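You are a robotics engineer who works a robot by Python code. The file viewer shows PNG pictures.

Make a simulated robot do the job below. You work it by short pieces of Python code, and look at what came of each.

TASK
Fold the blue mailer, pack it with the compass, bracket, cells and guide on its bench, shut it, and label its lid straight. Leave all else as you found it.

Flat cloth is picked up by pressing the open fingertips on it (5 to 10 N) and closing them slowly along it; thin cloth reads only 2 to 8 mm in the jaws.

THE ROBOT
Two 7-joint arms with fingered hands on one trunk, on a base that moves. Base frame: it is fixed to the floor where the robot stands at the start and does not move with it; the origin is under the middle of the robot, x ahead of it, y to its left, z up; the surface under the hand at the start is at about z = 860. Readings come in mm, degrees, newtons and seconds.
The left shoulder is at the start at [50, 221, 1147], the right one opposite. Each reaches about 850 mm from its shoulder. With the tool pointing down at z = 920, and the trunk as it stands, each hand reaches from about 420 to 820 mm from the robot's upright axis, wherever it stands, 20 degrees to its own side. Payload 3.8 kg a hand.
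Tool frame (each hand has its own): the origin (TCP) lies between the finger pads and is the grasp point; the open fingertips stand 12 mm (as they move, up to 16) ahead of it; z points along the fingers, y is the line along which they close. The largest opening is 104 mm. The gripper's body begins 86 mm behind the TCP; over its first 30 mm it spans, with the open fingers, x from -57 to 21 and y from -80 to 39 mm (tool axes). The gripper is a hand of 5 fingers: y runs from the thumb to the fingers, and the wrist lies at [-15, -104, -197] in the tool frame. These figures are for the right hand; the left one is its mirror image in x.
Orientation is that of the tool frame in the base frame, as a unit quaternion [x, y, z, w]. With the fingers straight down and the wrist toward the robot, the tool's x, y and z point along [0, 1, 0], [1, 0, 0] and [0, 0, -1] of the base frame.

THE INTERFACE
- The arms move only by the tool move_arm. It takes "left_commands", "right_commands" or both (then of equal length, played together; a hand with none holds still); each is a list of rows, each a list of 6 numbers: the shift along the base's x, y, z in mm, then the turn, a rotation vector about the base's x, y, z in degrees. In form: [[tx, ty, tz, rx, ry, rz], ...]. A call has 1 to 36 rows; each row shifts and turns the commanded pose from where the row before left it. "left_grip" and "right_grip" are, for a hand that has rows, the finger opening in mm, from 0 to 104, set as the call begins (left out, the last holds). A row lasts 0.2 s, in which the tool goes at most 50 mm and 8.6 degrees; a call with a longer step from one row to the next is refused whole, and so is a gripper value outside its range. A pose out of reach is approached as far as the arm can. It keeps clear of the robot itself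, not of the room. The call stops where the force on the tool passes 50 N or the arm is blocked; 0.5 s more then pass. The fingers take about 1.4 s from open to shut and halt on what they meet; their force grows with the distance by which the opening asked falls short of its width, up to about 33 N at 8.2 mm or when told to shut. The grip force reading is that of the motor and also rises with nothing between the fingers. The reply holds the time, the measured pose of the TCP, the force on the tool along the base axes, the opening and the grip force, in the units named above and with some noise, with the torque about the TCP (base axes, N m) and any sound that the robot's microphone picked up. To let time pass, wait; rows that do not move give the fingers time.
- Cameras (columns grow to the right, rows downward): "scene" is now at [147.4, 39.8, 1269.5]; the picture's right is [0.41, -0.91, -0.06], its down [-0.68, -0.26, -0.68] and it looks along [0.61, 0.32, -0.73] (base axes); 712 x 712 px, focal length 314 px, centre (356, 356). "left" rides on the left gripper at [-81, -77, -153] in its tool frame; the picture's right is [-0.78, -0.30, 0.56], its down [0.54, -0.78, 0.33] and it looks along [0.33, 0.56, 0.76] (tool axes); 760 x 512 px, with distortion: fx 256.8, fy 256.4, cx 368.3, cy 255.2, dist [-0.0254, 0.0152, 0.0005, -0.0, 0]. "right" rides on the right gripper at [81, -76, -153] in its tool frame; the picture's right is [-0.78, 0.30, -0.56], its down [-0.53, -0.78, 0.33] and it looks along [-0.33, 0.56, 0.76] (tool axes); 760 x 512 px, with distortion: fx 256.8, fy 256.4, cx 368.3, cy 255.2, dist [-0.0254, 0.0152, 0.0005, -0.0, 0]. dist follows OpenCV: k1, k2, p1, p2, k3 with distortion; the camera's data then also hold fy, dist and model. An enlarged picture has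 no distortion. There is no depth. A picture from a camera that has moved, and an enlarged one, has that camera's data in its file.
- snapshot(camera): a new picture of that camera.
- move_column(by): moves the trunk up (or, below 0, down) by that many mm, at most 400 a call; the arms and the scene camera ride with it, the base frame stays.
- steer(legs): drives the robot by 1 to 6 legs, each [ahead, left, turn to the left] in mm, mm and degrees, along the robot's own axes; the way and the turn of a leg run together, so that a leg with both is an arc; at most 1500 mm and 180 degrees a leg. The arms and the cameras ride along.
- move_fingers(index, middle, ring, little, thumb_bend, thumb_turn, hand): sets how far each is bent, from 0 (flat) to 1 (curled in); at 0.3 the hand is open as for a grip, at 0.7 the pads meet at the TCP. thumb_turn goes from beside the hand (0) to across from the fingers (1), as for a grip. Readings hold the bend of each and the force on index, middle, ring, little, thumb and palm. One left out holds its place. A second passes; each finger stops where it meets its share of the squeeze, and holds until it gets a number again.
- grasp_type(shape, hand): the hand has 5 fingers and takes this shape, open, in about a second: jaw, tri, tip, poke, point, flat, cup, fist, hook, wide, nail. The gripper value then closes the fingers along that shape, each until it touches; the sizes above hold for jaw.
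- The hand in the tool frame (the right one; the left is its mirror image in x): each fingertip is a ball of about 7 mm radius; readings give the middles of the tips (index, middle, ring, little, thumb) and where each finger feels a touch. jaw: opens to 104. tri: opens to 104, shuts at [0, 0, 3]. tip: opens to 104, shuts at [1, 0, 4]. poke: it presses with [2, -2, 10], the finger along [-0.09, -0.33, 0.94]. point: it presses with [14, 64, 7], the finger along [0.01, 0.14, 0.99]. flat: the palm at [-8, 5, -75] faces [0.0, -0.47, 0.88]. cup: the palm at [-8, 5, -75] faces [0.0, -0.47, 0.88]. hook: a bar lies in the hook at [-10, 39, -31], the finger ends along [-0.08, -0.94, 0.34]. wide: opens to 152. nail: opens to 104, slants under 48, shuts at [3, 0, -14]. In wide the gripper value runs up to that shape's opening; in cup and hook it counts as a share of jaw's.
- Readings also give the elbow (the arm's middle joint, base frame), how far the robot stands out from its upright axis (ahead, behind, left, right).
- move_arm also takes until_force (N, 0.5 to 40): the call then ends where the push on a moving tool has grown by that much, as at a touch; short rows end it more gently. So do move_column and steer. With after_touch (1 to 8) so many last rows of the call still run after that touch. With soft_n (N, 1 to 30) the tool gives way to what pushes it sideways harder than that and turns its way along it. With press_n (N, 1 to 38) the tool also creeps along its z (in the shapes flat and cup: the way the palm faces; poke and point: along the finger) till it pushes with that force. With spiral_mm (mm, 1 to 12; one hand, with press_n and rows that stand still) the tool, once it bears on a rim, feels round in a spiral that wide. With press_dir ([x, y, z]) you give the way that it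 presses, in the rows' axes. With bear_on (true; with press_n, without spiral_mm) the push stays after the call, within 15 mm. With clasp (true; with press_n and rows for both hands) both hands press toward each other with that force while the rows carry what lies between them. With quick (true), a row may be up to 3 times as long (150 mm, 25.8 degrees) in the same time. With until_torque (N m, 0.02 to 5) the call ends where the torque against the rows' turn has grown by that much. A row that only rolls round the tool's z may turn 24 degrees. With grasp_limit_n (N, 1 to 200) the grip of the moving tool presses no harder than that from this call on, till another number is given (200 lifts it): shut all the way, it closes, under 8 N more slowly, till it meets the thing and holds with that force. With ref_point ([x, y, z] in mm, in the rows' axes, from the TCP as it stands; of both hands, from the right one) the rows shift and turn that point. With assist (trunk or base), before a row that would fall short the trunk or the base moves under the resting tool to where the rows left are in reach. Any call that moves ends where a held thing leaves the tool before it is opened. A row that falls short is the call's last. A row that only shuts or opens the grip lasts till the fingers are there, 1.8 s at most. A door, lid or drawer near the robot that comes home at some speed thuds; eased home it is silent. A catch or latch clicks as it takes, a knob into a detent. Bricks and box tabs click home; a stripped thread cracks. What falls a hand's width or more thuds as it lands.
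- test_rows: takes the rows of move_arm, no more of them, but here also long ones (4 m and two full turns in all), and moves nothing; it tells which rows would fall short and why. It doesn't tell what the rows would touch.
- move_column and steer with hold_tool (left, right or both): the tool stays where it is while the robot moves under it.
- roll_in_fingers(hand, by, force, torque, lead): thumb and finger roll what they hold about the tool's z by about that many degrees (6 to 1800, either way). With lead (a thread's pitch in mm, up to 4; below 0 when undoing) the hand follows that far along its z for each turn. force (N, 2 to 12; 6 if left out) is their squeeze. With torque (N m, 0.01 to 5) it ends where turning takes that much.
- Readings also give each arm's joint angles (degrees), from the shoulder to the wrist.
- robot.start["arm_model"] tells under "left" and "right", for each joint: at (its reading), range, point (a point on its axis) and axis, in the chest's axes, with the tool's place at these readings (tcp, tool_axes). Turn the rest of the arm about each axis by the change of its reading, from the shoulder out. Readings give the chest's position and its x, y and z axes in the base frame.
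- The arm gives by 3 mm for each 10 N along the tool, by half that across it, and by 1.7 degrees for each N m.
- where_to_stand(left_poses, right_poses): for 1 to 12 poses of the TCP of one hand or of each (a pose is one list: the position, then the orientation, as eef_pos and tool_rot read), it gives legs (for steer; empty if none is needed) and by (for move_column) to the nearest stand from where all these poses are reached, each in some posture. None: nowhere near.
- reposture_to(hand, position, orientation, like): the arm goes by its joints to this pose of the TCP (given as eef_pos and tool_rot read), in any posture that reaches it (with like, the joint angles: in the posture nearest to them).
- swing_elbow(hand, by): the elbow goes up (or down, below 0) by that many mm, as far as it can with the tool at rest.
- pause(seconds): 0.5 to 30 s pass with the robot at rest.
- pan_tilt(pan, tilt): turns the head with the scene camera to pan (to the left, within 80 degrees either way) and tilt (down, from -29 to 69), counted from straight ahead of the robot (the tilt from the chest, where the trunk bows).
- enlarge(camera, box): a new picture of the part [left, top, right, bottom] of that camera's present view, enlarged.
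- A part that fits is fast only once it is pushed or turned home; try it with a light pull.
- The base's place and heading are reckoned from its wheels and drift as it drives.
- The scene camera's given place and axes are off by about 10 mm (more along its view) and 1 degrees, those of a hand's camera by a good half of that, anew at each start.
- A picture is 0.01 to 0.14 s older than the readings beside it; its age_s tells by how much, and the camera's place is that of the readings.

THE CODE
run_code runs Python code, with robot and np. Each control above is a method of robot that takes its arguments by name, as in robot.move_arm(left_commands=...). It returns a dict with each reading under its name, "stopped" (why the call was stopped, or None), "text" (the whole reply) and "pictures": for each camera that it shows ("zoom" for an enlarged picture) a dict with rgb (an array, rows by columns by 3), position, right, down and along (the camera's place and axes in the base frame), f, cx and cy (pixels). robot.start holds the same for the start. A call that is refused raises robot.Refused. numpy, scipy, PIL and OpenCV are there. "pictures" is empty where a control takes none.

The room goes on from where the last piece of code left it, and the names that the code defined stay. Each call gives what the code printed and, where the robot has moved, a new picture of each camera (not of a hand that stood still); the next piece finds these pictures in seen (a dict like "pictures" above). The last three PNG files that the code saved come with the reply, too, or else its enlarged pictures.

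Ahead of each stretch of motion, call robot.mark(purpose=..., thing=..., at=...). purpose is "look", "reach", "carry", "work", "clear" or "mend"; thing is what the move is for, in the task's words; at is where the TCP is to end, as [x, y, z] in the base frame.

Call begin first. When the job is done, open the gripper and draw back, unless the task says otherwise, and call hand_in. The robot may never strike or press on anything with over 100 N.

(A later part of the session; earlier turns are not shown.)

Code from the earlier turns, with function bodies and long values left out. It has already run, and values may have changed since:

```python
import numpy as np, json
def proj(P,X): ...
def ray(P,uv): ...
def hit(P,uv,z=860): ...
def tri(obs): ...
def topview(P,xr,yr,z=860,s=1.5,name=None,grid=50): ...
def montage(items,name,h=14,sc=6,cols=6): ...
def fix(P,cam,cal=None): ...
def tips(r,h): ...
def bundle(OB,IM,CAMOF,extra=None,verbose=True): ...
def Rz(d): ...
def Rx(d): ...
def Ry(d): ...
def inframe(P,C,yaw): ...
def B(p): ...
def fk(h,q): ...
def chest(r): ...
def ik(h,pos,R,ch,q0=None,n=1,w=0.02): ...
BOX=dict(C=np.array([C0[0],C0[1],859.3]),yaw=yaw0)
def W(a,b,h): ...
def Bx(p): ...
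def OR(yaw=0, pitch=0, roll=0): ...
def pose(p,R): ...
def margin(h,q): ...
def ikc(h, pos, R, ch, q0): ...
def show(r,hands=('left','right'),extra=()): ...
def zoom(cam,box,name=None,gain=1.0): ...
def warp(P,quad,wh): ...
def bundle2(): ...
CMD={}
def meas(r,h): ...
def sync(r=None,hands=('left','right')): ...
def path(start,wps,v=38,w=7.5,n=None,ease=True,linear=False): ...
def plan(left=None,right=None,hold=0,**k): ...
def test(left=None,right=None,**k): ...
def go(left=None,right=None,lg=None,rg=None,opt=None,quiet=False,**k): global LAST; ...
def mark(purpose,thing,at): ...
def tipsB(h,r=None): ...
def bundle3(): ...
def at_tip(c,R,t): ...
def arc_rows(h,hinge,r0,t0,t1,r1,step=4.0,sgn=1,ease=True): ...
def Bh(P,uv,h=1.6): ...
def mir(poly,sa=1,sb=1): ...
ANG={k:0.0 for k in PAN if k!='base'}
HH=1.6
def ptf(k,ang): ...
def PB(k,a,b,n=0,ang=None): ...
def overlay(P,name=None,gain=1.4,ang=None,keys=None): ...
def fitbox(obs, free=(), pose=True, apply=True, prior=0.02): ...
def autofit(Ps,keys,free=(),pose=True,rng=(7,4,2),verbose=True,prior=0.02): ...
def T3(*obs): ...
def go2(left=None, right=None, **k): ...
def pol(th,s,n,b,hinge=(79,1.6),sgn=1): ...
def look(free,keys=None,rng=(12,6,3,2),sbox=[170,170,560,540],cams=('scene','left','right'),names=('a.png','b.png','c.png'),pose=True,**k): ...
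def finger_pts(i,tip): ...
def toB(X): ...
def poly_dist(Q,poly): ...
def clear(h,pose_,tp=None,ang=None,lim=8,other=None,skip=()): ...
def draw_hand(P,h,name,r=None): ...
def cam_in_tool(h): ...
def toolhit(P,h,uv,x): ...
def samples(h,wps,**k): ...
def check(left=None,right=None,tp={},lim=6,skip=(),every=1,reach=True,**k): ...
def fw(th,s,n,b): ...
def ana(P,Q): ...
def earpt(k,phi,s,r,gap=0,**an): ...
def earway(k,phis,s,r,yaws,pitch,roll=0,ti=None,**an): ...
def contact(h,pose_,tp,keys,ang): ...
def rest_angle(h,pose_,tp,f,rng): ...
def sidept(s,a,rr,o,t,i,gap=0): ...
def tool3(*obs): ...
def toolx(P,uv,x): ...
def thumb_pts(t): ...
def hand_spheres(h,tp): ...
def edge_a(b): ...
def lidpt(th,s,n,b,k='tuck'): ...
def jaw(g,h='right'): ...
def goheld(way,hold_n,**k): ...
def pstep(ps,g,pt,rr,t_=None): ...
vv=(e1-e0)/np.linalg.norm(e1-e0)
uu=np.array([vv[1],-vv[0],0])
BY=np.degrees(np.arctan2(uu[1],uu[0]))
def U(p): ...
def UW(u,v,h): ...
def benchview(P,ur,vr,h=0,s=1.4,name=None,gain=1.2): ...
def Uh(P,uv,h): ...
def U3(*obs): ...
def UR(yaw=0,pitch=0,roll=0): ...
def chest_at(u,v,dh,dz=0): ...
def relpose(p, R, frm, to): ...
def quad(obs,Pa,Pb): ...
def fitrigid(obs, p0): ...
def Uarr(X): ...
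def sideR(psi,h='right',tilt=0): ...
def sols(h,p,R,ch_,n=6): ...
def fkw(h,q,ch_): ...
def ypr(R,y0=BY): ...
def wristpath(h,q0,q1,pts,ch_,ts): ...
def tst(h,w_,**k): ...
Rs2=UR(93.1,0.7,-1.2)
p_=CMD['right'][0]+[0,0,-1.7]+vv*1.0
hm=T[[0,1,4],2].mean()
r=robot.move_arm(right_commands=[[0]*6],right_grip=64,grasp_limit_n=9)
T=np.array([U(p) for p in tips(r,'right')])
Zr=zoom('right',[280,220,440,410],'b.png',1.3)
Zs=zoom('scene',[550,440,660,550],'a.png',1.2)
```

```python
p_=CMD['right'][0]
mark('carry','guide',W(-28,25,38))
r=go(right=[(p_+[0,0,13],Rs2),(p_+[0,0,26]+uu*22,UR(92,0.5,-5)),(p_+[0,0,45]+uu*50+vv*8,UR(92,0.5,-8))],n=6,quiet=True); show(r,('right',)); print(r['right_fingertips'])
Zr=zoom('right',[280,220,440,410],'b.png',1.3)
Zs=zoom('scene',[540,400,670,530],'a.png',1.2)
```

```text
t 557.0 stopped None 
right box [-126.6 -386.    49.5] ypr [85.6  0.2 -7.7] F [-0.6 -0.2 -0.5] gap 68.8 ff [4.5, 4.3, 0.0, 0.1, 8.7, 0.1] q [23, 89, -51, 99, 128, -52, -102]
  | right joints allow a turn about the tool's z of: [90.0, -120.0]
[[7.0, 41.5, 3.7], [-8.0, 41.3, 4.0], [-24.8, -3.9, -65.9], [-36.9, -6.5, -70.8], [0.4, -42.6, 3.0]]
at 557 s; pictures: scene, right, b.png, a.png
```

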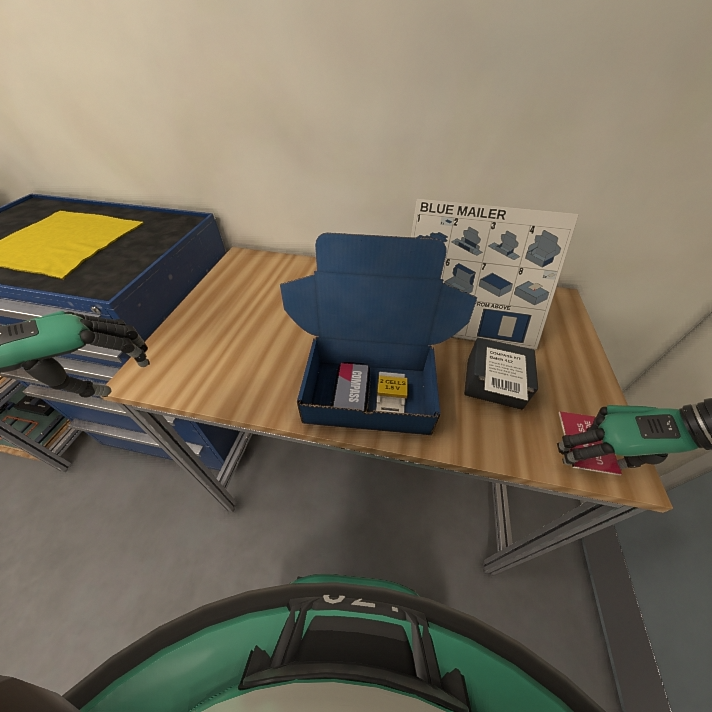

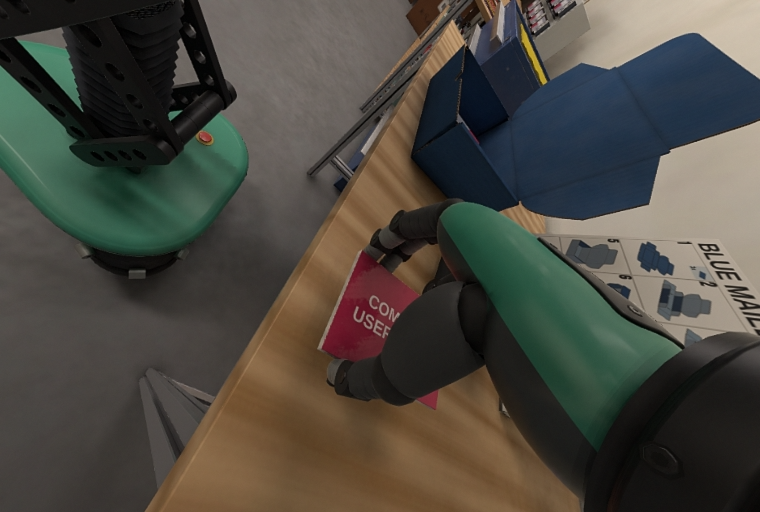

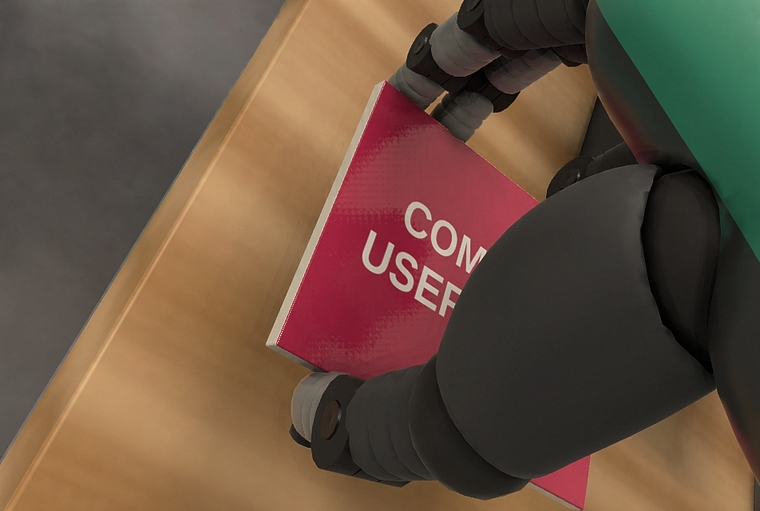

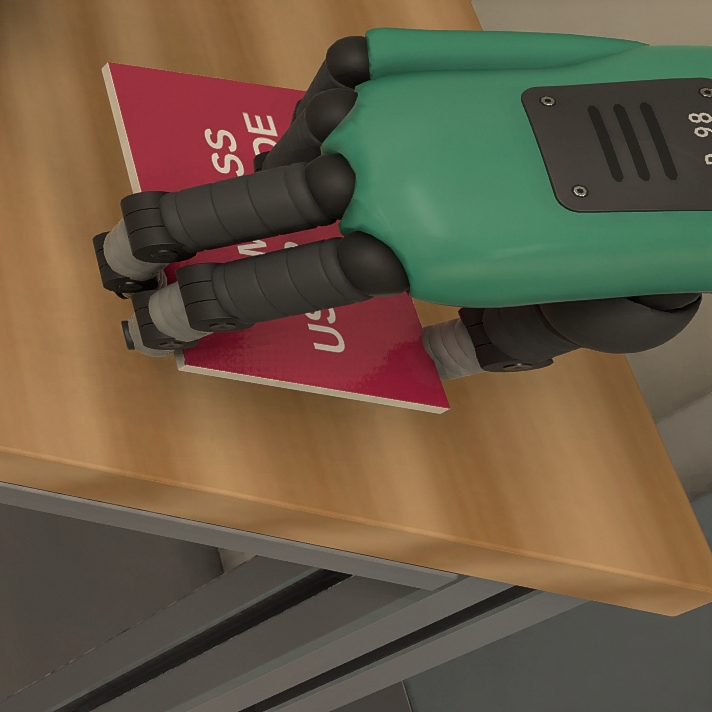

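```python
Rq=OR(90,0.5,-8)
gw=[(UW(40,-525,112),UR(92,0.5,-8)),(UW(55,-400,132),UR(93,0.5,-8)),(W(-34,-90,132),Rq),(W(-27,25,118),Rq),(W(-26,32,75),Rq),(W(-26,32,48),Rq)]
t=tst('right',gw,v=32); print(t); check(right=gw,tp={'right':r['right_fingertips']},reach=False,lim=10,skip=('table','base'))
if t[1]=='OK':
    r=go(right=gw,v=32,quiet=True); show(r,('right',))
    Zs=zoom('scene',[270,280,480,490],'a.png',1.4)
```

```text
(19, 'OK')
t 561.3 stopped None 
right box [-23.9  28.   45.2] ypr [89.9  0.1 -8.1] F [ 0.2 -0.9 -0.9] gap 68.7 ff [4.2, 4.4, 0.1, 0.1, 8.6, 0.0] q [49, 25, -65, 88, 70, -58, -44]
  | right joints allow a turn about the tool's z of: [140.0, -140.0]
at 561 s; pictures: scene, right, a.png
```

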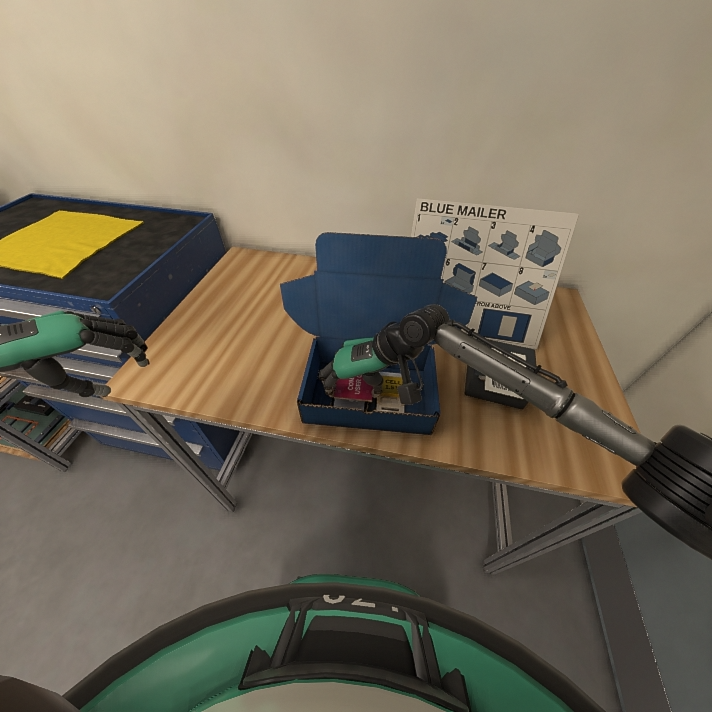

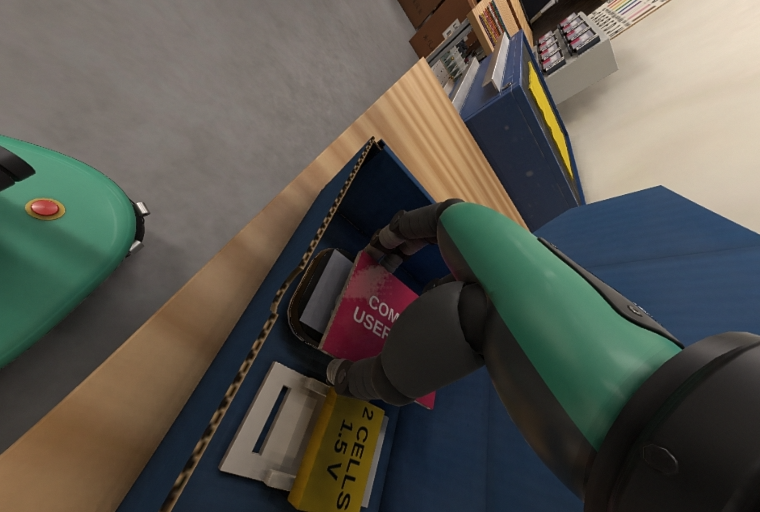

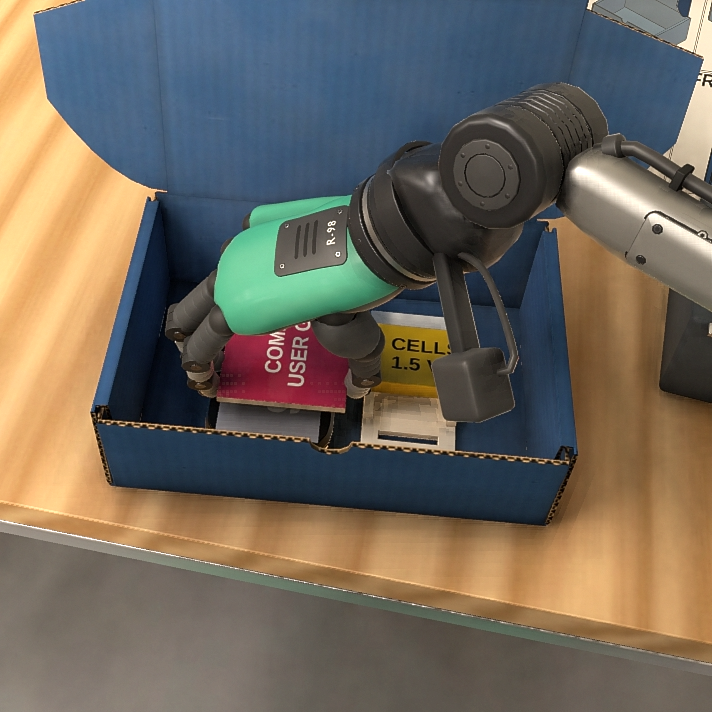

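```python
r=go(right=[(W(-27,37.5,34.5),Rq)],n=3,quiet=True); show(r,('right',))
r=robot.move_arm(right_commands=[[0]*6],right_grip=84); LAST=r; show(r,('right',))
Zs=zoom('scene',[270,280,480,490],'a.png',1.4)
```

```text
t 562.3 stopped None 
right box [-25.4  37.2  33.1] ypr [89.8  0.2 -8. ] F [-0.5 -0.7 -0.1] gap 70.4 ff [3.9, 4.9, 0.0, 0.0, 8.7, 0.0] q [48, 24, -65, 87, 69, -57, -44]
  | right joints allow a turn about the tool's z of: [130.0, -130.0]
t 563.9 stopped None 
right box [-25.4  37.1  33.5] ypr [89.9  0.2 -8.1] F [ 0.4 -0.2 -0.1] gap 84.6 ff [0.1, 0.0, 0.0, 0.0, 0.0, 0.0] q [48, 24, -65, 87, 69, -57, -44]
  | right joints allow a turn about the tool's z of: [130.0, -130.0]
at 564 s; pictures: scene, right, a.png
```

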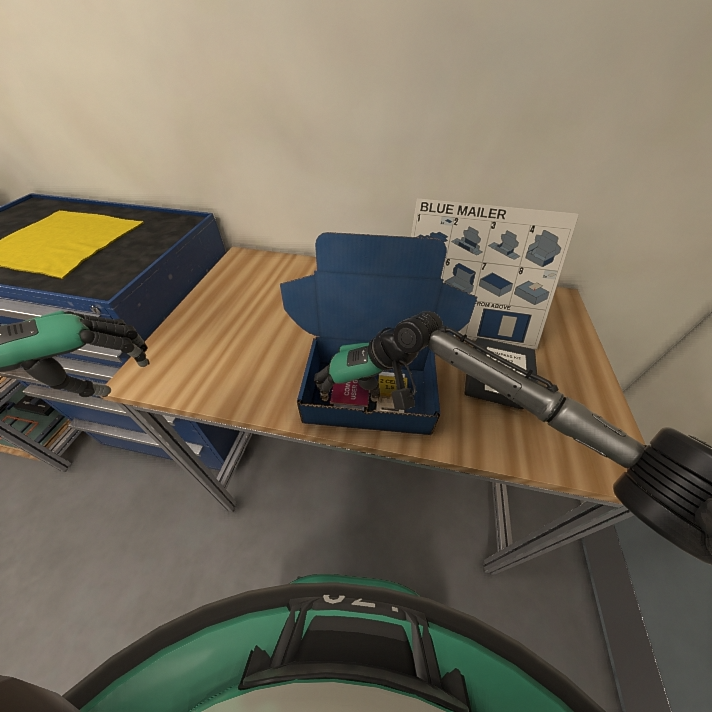

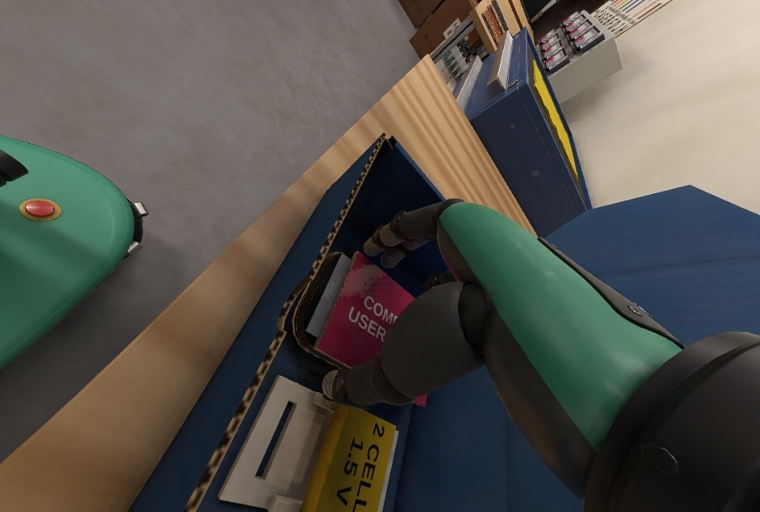

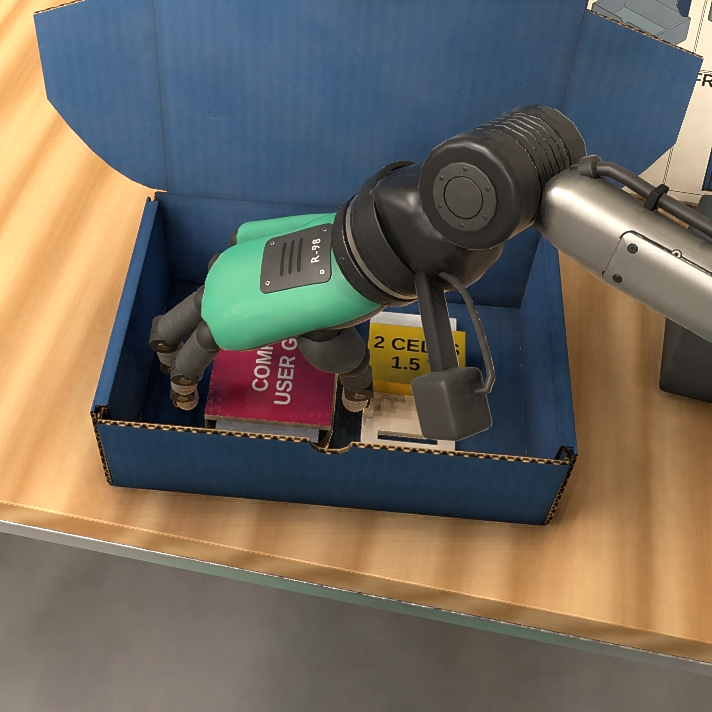

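```python
print(HH,ANG)
def tri_tp(g,h='right'):
    y=7+g/2; t=np.array([[8.5,y,4],[-9,y,4],[-25,-7,-56],[-36,-8,-62],[0,-y-0.8,3.]]); return t*[-1 if h=='left' else 1,1,1]
def tuckpose(phi,lead,r=50,b=-35,dlid=0,off=(0,0,0)):
    a=dict(ANG); a['tuck']=phi; a['lid']=ANG['lid']+dlid
    P=PB('tuck',310+r,b,-0.8,a); pitch=(a['back']+a['lid']+phi-90)+lead
    return at_tip(P+np.array(off),OR(0,pitch,0),(0,0,3.5))
ph0=ANG['tuck']
t_pre=tuckpose(ph0,28,r=50+42); t0=tuckpose(ph0,28)
fold=[tuckpose(p,l) for p,l in ((15,26),(35,18),(55,8),(80,-5),(103,-15))]
lift=[(W(-25,35,100),Rq),(W(-5,15,190),OR(60,8,-4)),(W(35,-15,300),OR(20,15,0)),(W(75,-33,333),OR(3,19,0)),t_pre]
print([np.round(Bx(p)) for p,_ in [t_pre,t0]+fold])
print(tst('right',lift+[t0]))
a=plan(right=lift+[t0]+fold,v=45,w=8.4); print(len(a['right_commands']))
check(right=lift+[t0],tp={'right':tri_tp(44)},reach=False,lim=14)
q=np.array(LAST['right_joint angles'])
for p,R in lift+[t0]+fold:
    e,q,m=ikc('right',p,R,chest(LAST),q); print(np.round(Bx(p)),e,q,m)
```

```text
1.6 {'front': 84.6, 'back': 84.6441694693632, 'lid': 0.18626226348975586, 'tuck': -2.696333705016613, 'eFL': 90, 'eBL': 90, 'wL': 0.1257402956490028, 'oL': 89, 'tL': 90, 'iL': 90, 'eFR': 90, 'eBR': 90, 'wR': -0.22862660958011163, 'oR': 88, 'tR': 90, 'iR': 90}
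[array([112., -35., 326.]), array([106., -35., 284.]), array([ 90., -35., 284.]), array([ 73., -35., 278.]), array([ 59., -35., 266.]), array([ 49., -35., 247.]), array([ 47., -35., 226.])]
(18, 'OK')
24
17 right [106. -35. 284.] ['tuck:ring1 5']
[-25.  35. 100.] 0.0 [ 58.  28. -69.  93.  76. -59. -38.] 51
[ -5.  15. 190.] 0.0 [ 63.  37. -67. 107.  63. -56.   5.] 37
[ 35. -15. 300.] 0.0 [ 87.  39. -79. 114.  46. -69.  60.] 30
[ 75. -33. 333.] 0.0 [ 97.  34. -86. 107.  43. -78.  75.] 37
[112. -35. 326.] 0.0 [ 93.  30. -84.  99.  38. -77.  73.] 38
[106. -35. 284.] 0.0 [ 85.  30. -82. 101.  31. -77.  74.] 38
[ 90. -35. 284.] 0.0 [ 44.  19. -48. 112. -11. -78.  52.] 32
[ 73. -35. 278.] 0.0 [ 30.  18. -46. 117. -31. -67.  54.] 27
[ 59. -35. 266.] 0.0 [ 23.  20. -47. 117. -49. -59.  64.] 27
[ 49. -35. 247.] 0.0 [ 18.  22. -51. 112. -74. -54.  85.] 32
[ 47. -35. 226.] 0.0 [ 23.  24. -60.  99. -94. -63. 107.] 45
at 564 s; pictures: scene
```

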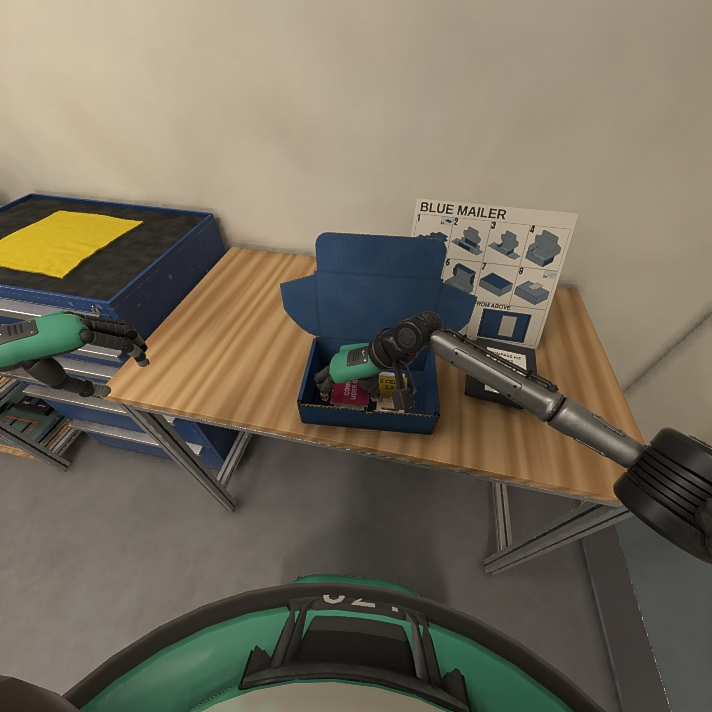

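```python
t_pre=tuckpose(ph0,28,r=54+45)
lift=[(W(-25,36,70),Rq),(W(-22,32,112),Rq),(W(-3,12,195),OR(60,8,-4)),(W(35,-15,305),OR(20,15,0)),(W(75,-33,340),OR(3,19,0)),t_pre]
check(right=lift,tp={'right':tri_tp(84)},reach=False,lim=12,skip=('base','table'))
mark('clear','guide',lift[1][0])
r=go2(right=lift[:1],n=2,ease=False,quiet=True)
mark('reach','blue mailer',tuckpose(ph0,28,r=54)[0])
r=go2(right=lift[1:],rg=44,opt=dict(grasp_limit_n=200),quiet=True); show(r,('right',))
Ps=look(['lid','back','tuck','wL','wR'],keys=['base','back','lid','tuck','wL','wR','oL','oR'],sbox=[260,200,490,445],names=('a.png','b.png','c.png'))
```

```text
0 right [-26.  37.  55.] ['tL:mid1 10', 'iL:mid1 10']
t 568.4 stopped None 
right box [111.3 -33.4 332.7] ypr [ 0.1 19.7 -0.3] F [-0.4 -0.   0.6] gap 44.2 ff [0.0, 0.0, 0.0, 0.0, 0.0, 0.1] q [68, 20, -53, 99, 19, -89, 52]
  | right joints allow a turn about the tool's z of: [50.0, -140.0]
shift [2.5 1.1] dyaw -0.4 {'lid': -1.3, 'back': 86.4, 'tuck': -3.2, 'wL': 1.3, 'wR': 0.1} n [179, 199, 68] med 0.89
at 568 s; pictures: scene, right, a.png, b.png, c.png
```

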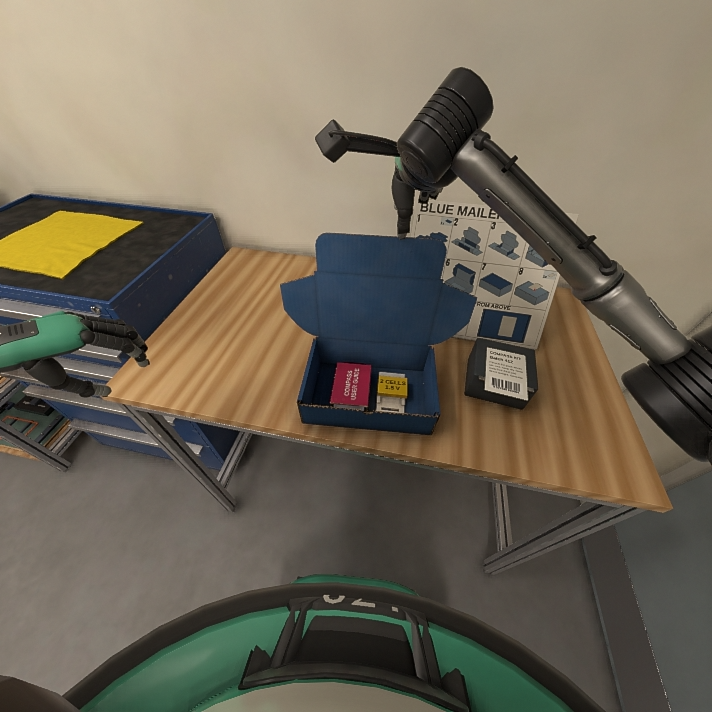

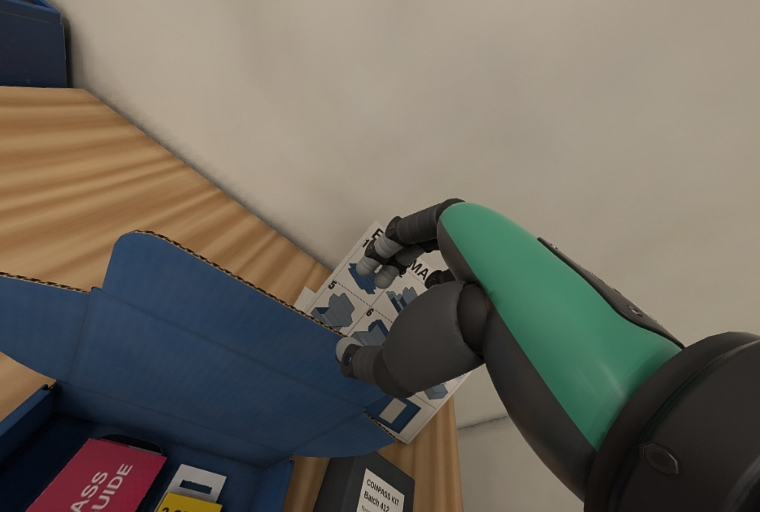

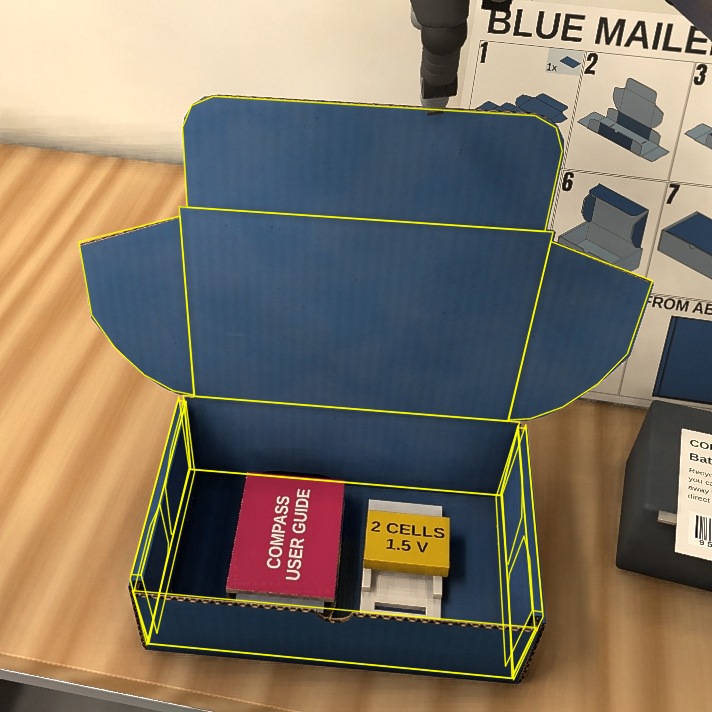

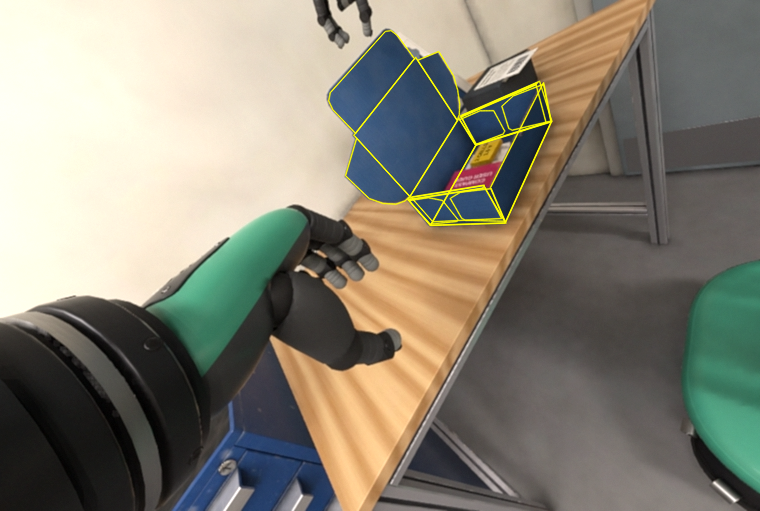

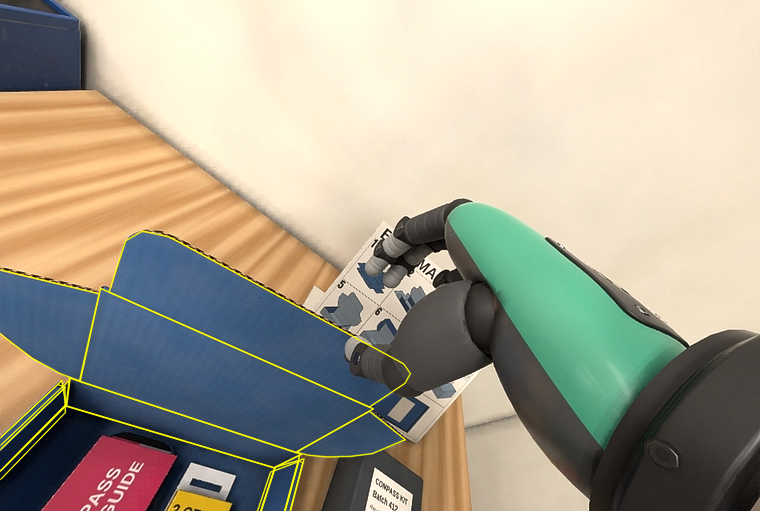

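```python
ph0=ANG['tuck']; rr=53
t0=tuckpose(ph0,28,r=rr)
fold=[tuckpose(p,l,r=rr) for p,l in ((15,27),(35,20),(55,10),(80,-3),(102,-14))]
t=tst('right',[t0]+fold); print(t)
if t[1]=='OK':
    r=go(right=[t0],n=3,quiet=True); show(r,('right',))
    r=robot.move_arm(right_commands=[[0]*6],right_grip=0); LAST=r; show(r,('right',)); print(r['right_fingertips'],r['right_grasp_force'],r['right_moment'])
    Ps=look(['lid','tuck'],keys=['lid','tuck','wL','wR'],pose=False,sbox=[260,200,490,445],names=('a.png',None,'c.png'))
```

```text
(11, 'OK')
t 569.5 stopped None 
right box [104.3 -36.2 285.9] ypr [ 0.  19.4 -0.3] F [ 0.5 -0.5  0.6] gap 44.2 ff [0.0, 0.0, 0.0, 0.0, 0.0, 0.0] q [62, 22, -55, 101, 16, -86, 55]
  | right joints allow a turn about the tool's z of: [70.0, -150.0]
t 573.0 stopped None 
right box [104.5 -35.7 286.4] ypr [ 0.  19.3 -0.3] F [-0.9 -0.3  0.1] gap 0.0 ff [13.8, 13.7, 0.0, 0.1, 27.9, 0.0] q [63, 22, -55, 101, 16, -86, 55]
  | right joints allow a turn about the tool's z of: [70.0, -150.0]
[[7.7, 2.8, 3.5], [-9.1, 2.8, 3.2], [-24.5, -5.7, -65.2], [-37.8, -5.9, -70.5], [0.2, -8.8, 2.1]] 33.4 [-0.02, 0.12, 0.05]
shift [ 0. -0.] dyaw 0.0 {'lid': -3.3, 'tuck': 2.1} n [82, 48, 47] med 0.71
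at 573 s; pictures: scene, right, a.png, c.png
```

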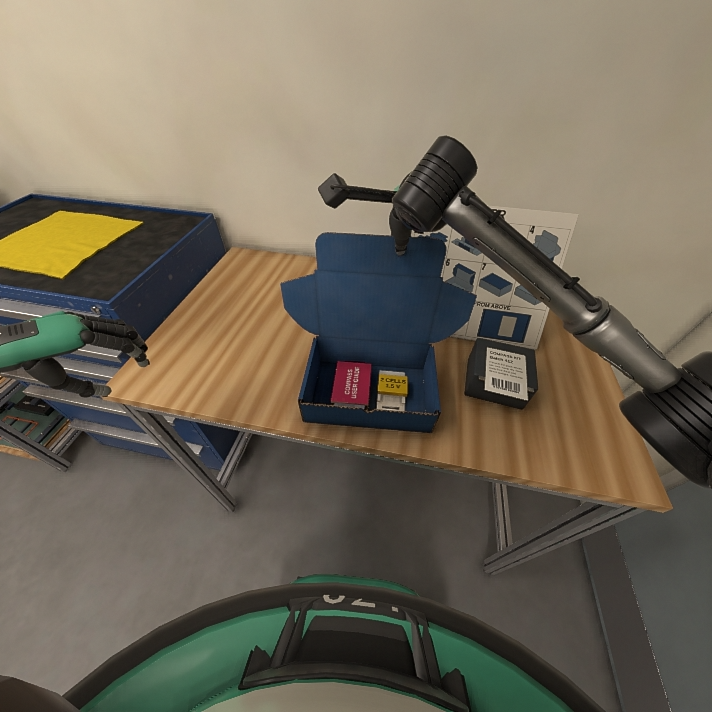

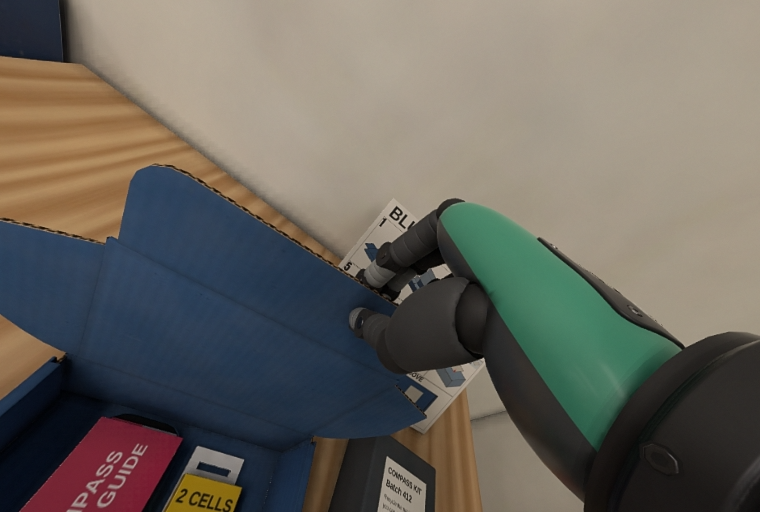

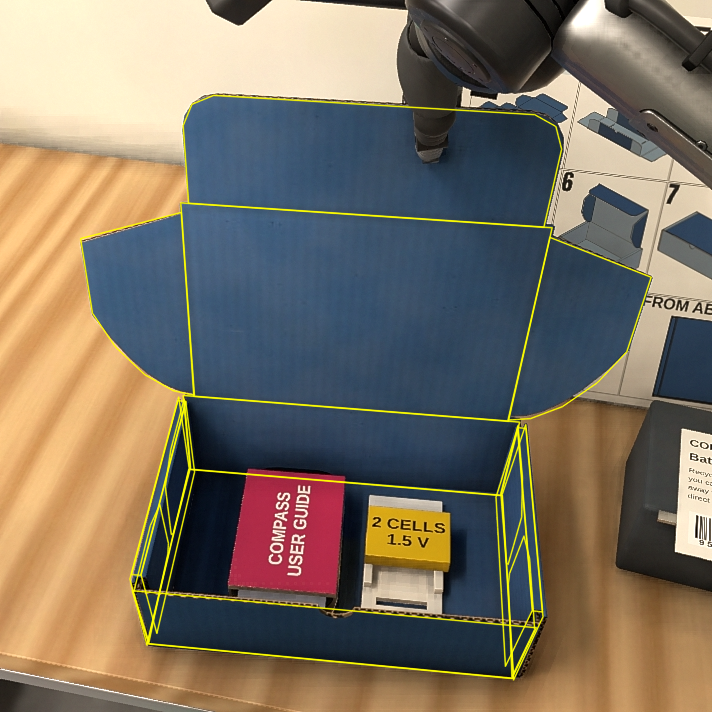

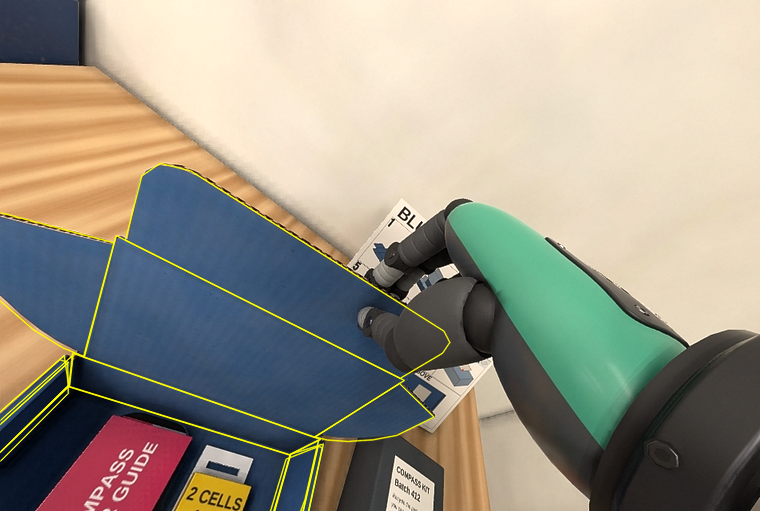

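```python
tipP=np.array([0,-2.7,2.8])
p,R=CMD['right']; Rt,tt=ptf('tuck',ANG); loc=(Bx(p+R@tipP)-tt)@Rt; print('pinch in tuck frame',np.round(loc-[310,0,0.8],1))
rr=loc[0]-310; bb=loc[1]
def tuckpose2(phi,lead,dlid=0):
    a=dict(ANG); a['tuck']=phi; a['lid']=lid0+dlid
    return at_tip(PB('tuck',310+rr,bb,-0.8,a),OR(0,(a['back']+a['lid']+phi-90)+lead,0),tipP)
lid0=ANG['lid']
f1=[tuckpose2(12,32),tuckpose2(30,25),tuckpose2(50,14)]
print([np.round(Bx(p),1) for p,_ in [CMD['right']]+f1])
mark('work','blue mailer',tuckpose2(102,-14)[0])
r=go(right=f1,n=7,quiet=True); show(r,('right',)); print(r['right_moment'],r['right_fingertips'])
ANG['tuck']=50
Ps=look(['lid','tuck'],keys=['lid','tuck','wL','wR'],pose=False,sbox=[260,200,490,445],names=('a.png','b.png','c.png'))
```

```text
pinch in tuck frame [ 52.5 -35.    4.9]
[array([104.3, -35. , 287.5]), array([ 99. , -35. , 287.5]), array([ 82.3, -35. , 283.8]), array([ 66.3, -35. , 274. ])]
t 574.7 stopped None 
right box [ 64.8 -34.9 278.6] ypr [-0.5 57.   0.7] F [-1.9 -2.4  7.4] gap 0.0 ff [17.8, 15.4, 0.0, 0.1, 30.9, 0.0] q [49, 32, -71, 117, -36, -75, 81]
  | right joints allow a turn about the tool's z of: [110.0, -310.0]
[0.11, 0.2, 0.0] [[8.1, 4.2, 3.7], [-9.6, 4.9, 4.4], [-25.2, -3.8, -66.9], [-36.3, -5.2, -70.6], [-0.9, -7.3, 1.7]]
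shift [ 0. -0.] dyaw -0.0 {'lid': 3.9, 'tuck': 30.3} n [41, 48, 39] med 1.06
at 575 s; pictures: scene, right, a.png, b.png, c.png
```

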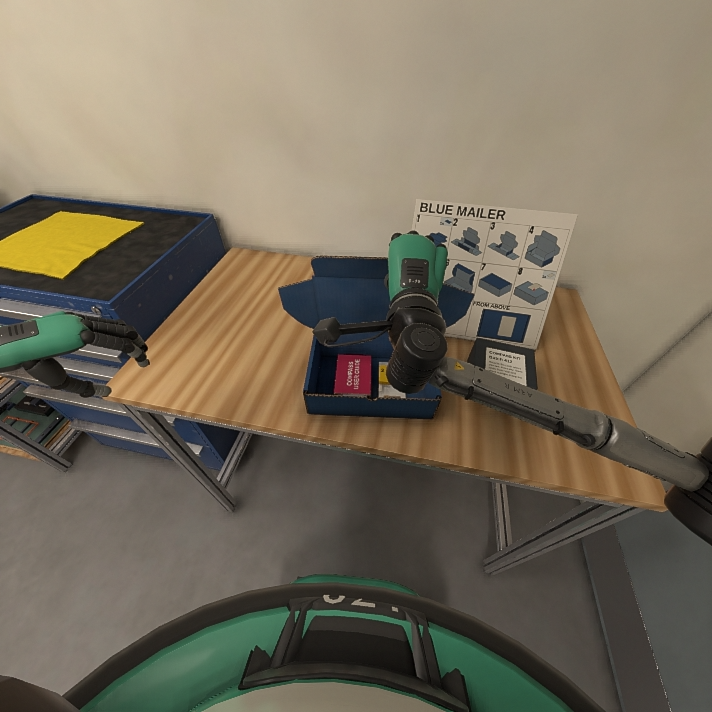

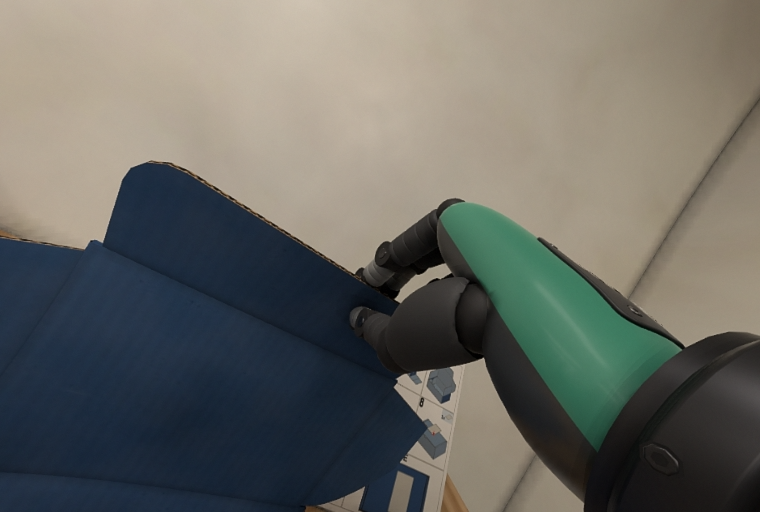

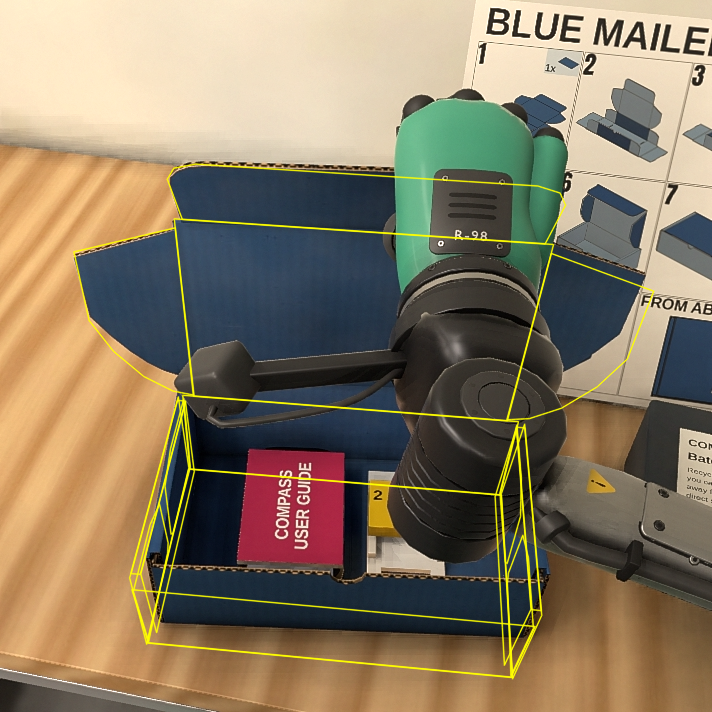

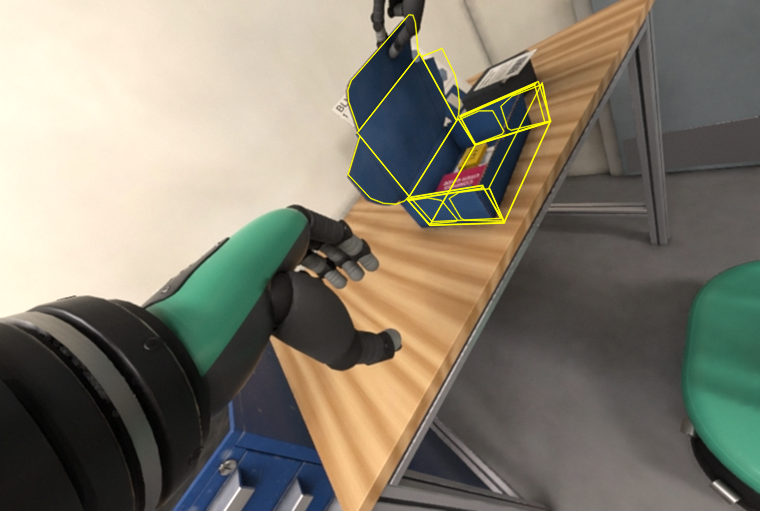

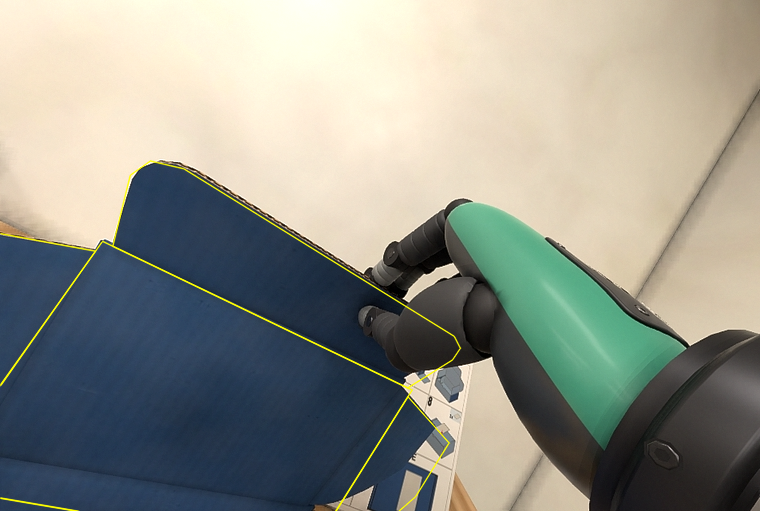

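```python
Zs=zoom('scene',[260,200,490,445],'a.png',1.6)
Zl=zoom('left',[310,0,560,250],'b.png',1.5)
Zr=zoom('right',[0,100,560,512],'c.png',2.0)
```

```text
at 575 s; pictures: a.png, b.png, c.png
```

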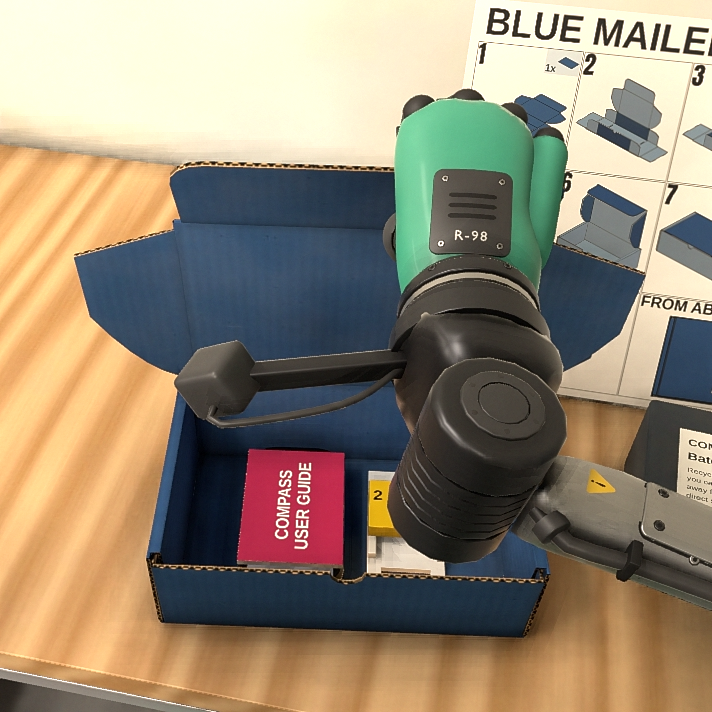

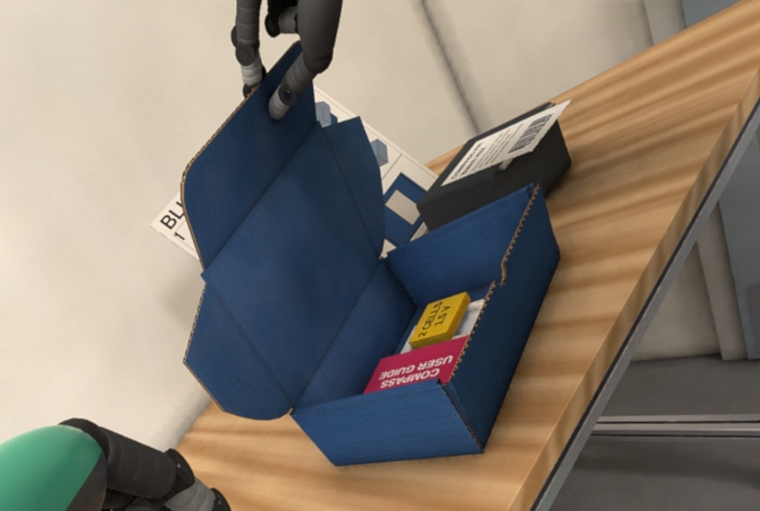

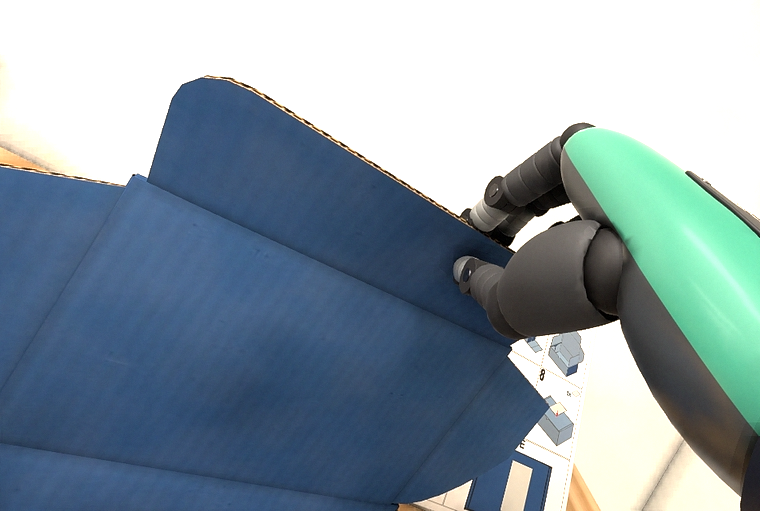

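```python
obs=[(Zs,(163,622),'base',-79,124),(Zs,(526,636),'base',-79,-124),(Zs,(150,561),'front',-156,123),(Zs,(76,257),'wL',281,182.5),(Zs,(174,221),'lid',310,115),(Zs,(645,273),'wR',281,-182.5),
(Zl,(483,452),'base',-79,124),(Zl,(337,465),'base',79,124),(Zl,(291,410),'lid',157,115),(Zl,(203,276),'lid',310,115),(Zl,(184,362),'wL',281,182.5),(Zl,(359,117),'wR',281,-182.5),(Zl,(560,255),'base',-79,-124),
(Zr,(134,175),'lid',310,115),(Zr,(512,348),'lid',310,-115),(Zr,(549,408),'wR',281,-182.5),(Zr,(397,503),'lid',157,-115),(Zr,(210,77),'tuck',379,91),(Zs,(192,167),'tuck',379,91)]
fitbox(obs,free=['back','lid','tuck'])
Ps=[Zs,Zl,Zr]; autofit(Ps,['base','back','lid','tuck','wL','wR','oL','oR'],free=['back','lid','tuck'],rng=(4,3,2))
for P_,n_ in zip(Ps,('a.png','b.png','c.png')): overlay(P_,n_)
print(U(BOX['C']),BOX['yaw']-BY)
p,R=meas(LAST,'right'); Rt,tt=ptf('tuck',ANG); print('pinch in tuck frame',np.round((Bx(p+R@[0,-1.2,3])-tt)@Rt-[310,0,0.8],1)); show(LAST,('right',))
```

```text
shift [26.4 -1.9] dyaw 3.05 {'back': np.float64(84.0), 'lid': np.float64(14.4), 'tuck': np.float64(24.2)} res mm [ 2.6  5.5  2.   3.9  1.2  1.1  1.4  2.5  3.5  0.6  1.3  4.5  3.1  1.9  3.1  3.2  9.2 14.4  3.3]
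shift [ 0.1 -0.1] dyaw 0.21 {'back': 85.5, 'lid': 12.4, 'tuck': 20.1} n [128, 200, 53] med 1.03
[ 141.4 -141.4    0. ] 9.327393057865573
pinch in tuck frame [ 51.9 -35.1   2.4]
t 574.7 stopped None 
right box [ 36.4 -35.  278.6] ypr [-3.8 57.   0.7] F [-2.  -2.3  7.4] gap 0.0 ff [17.8, 15.4, 0.0, 0.1, 30.9, 0.0] q [49, 32, -71, 117, -36, -75, 81]
  | right joints allow a turn about the tool's z of: [110.0, -310.0]
at 575 s; pictures: a.png, b.png, c.png
```

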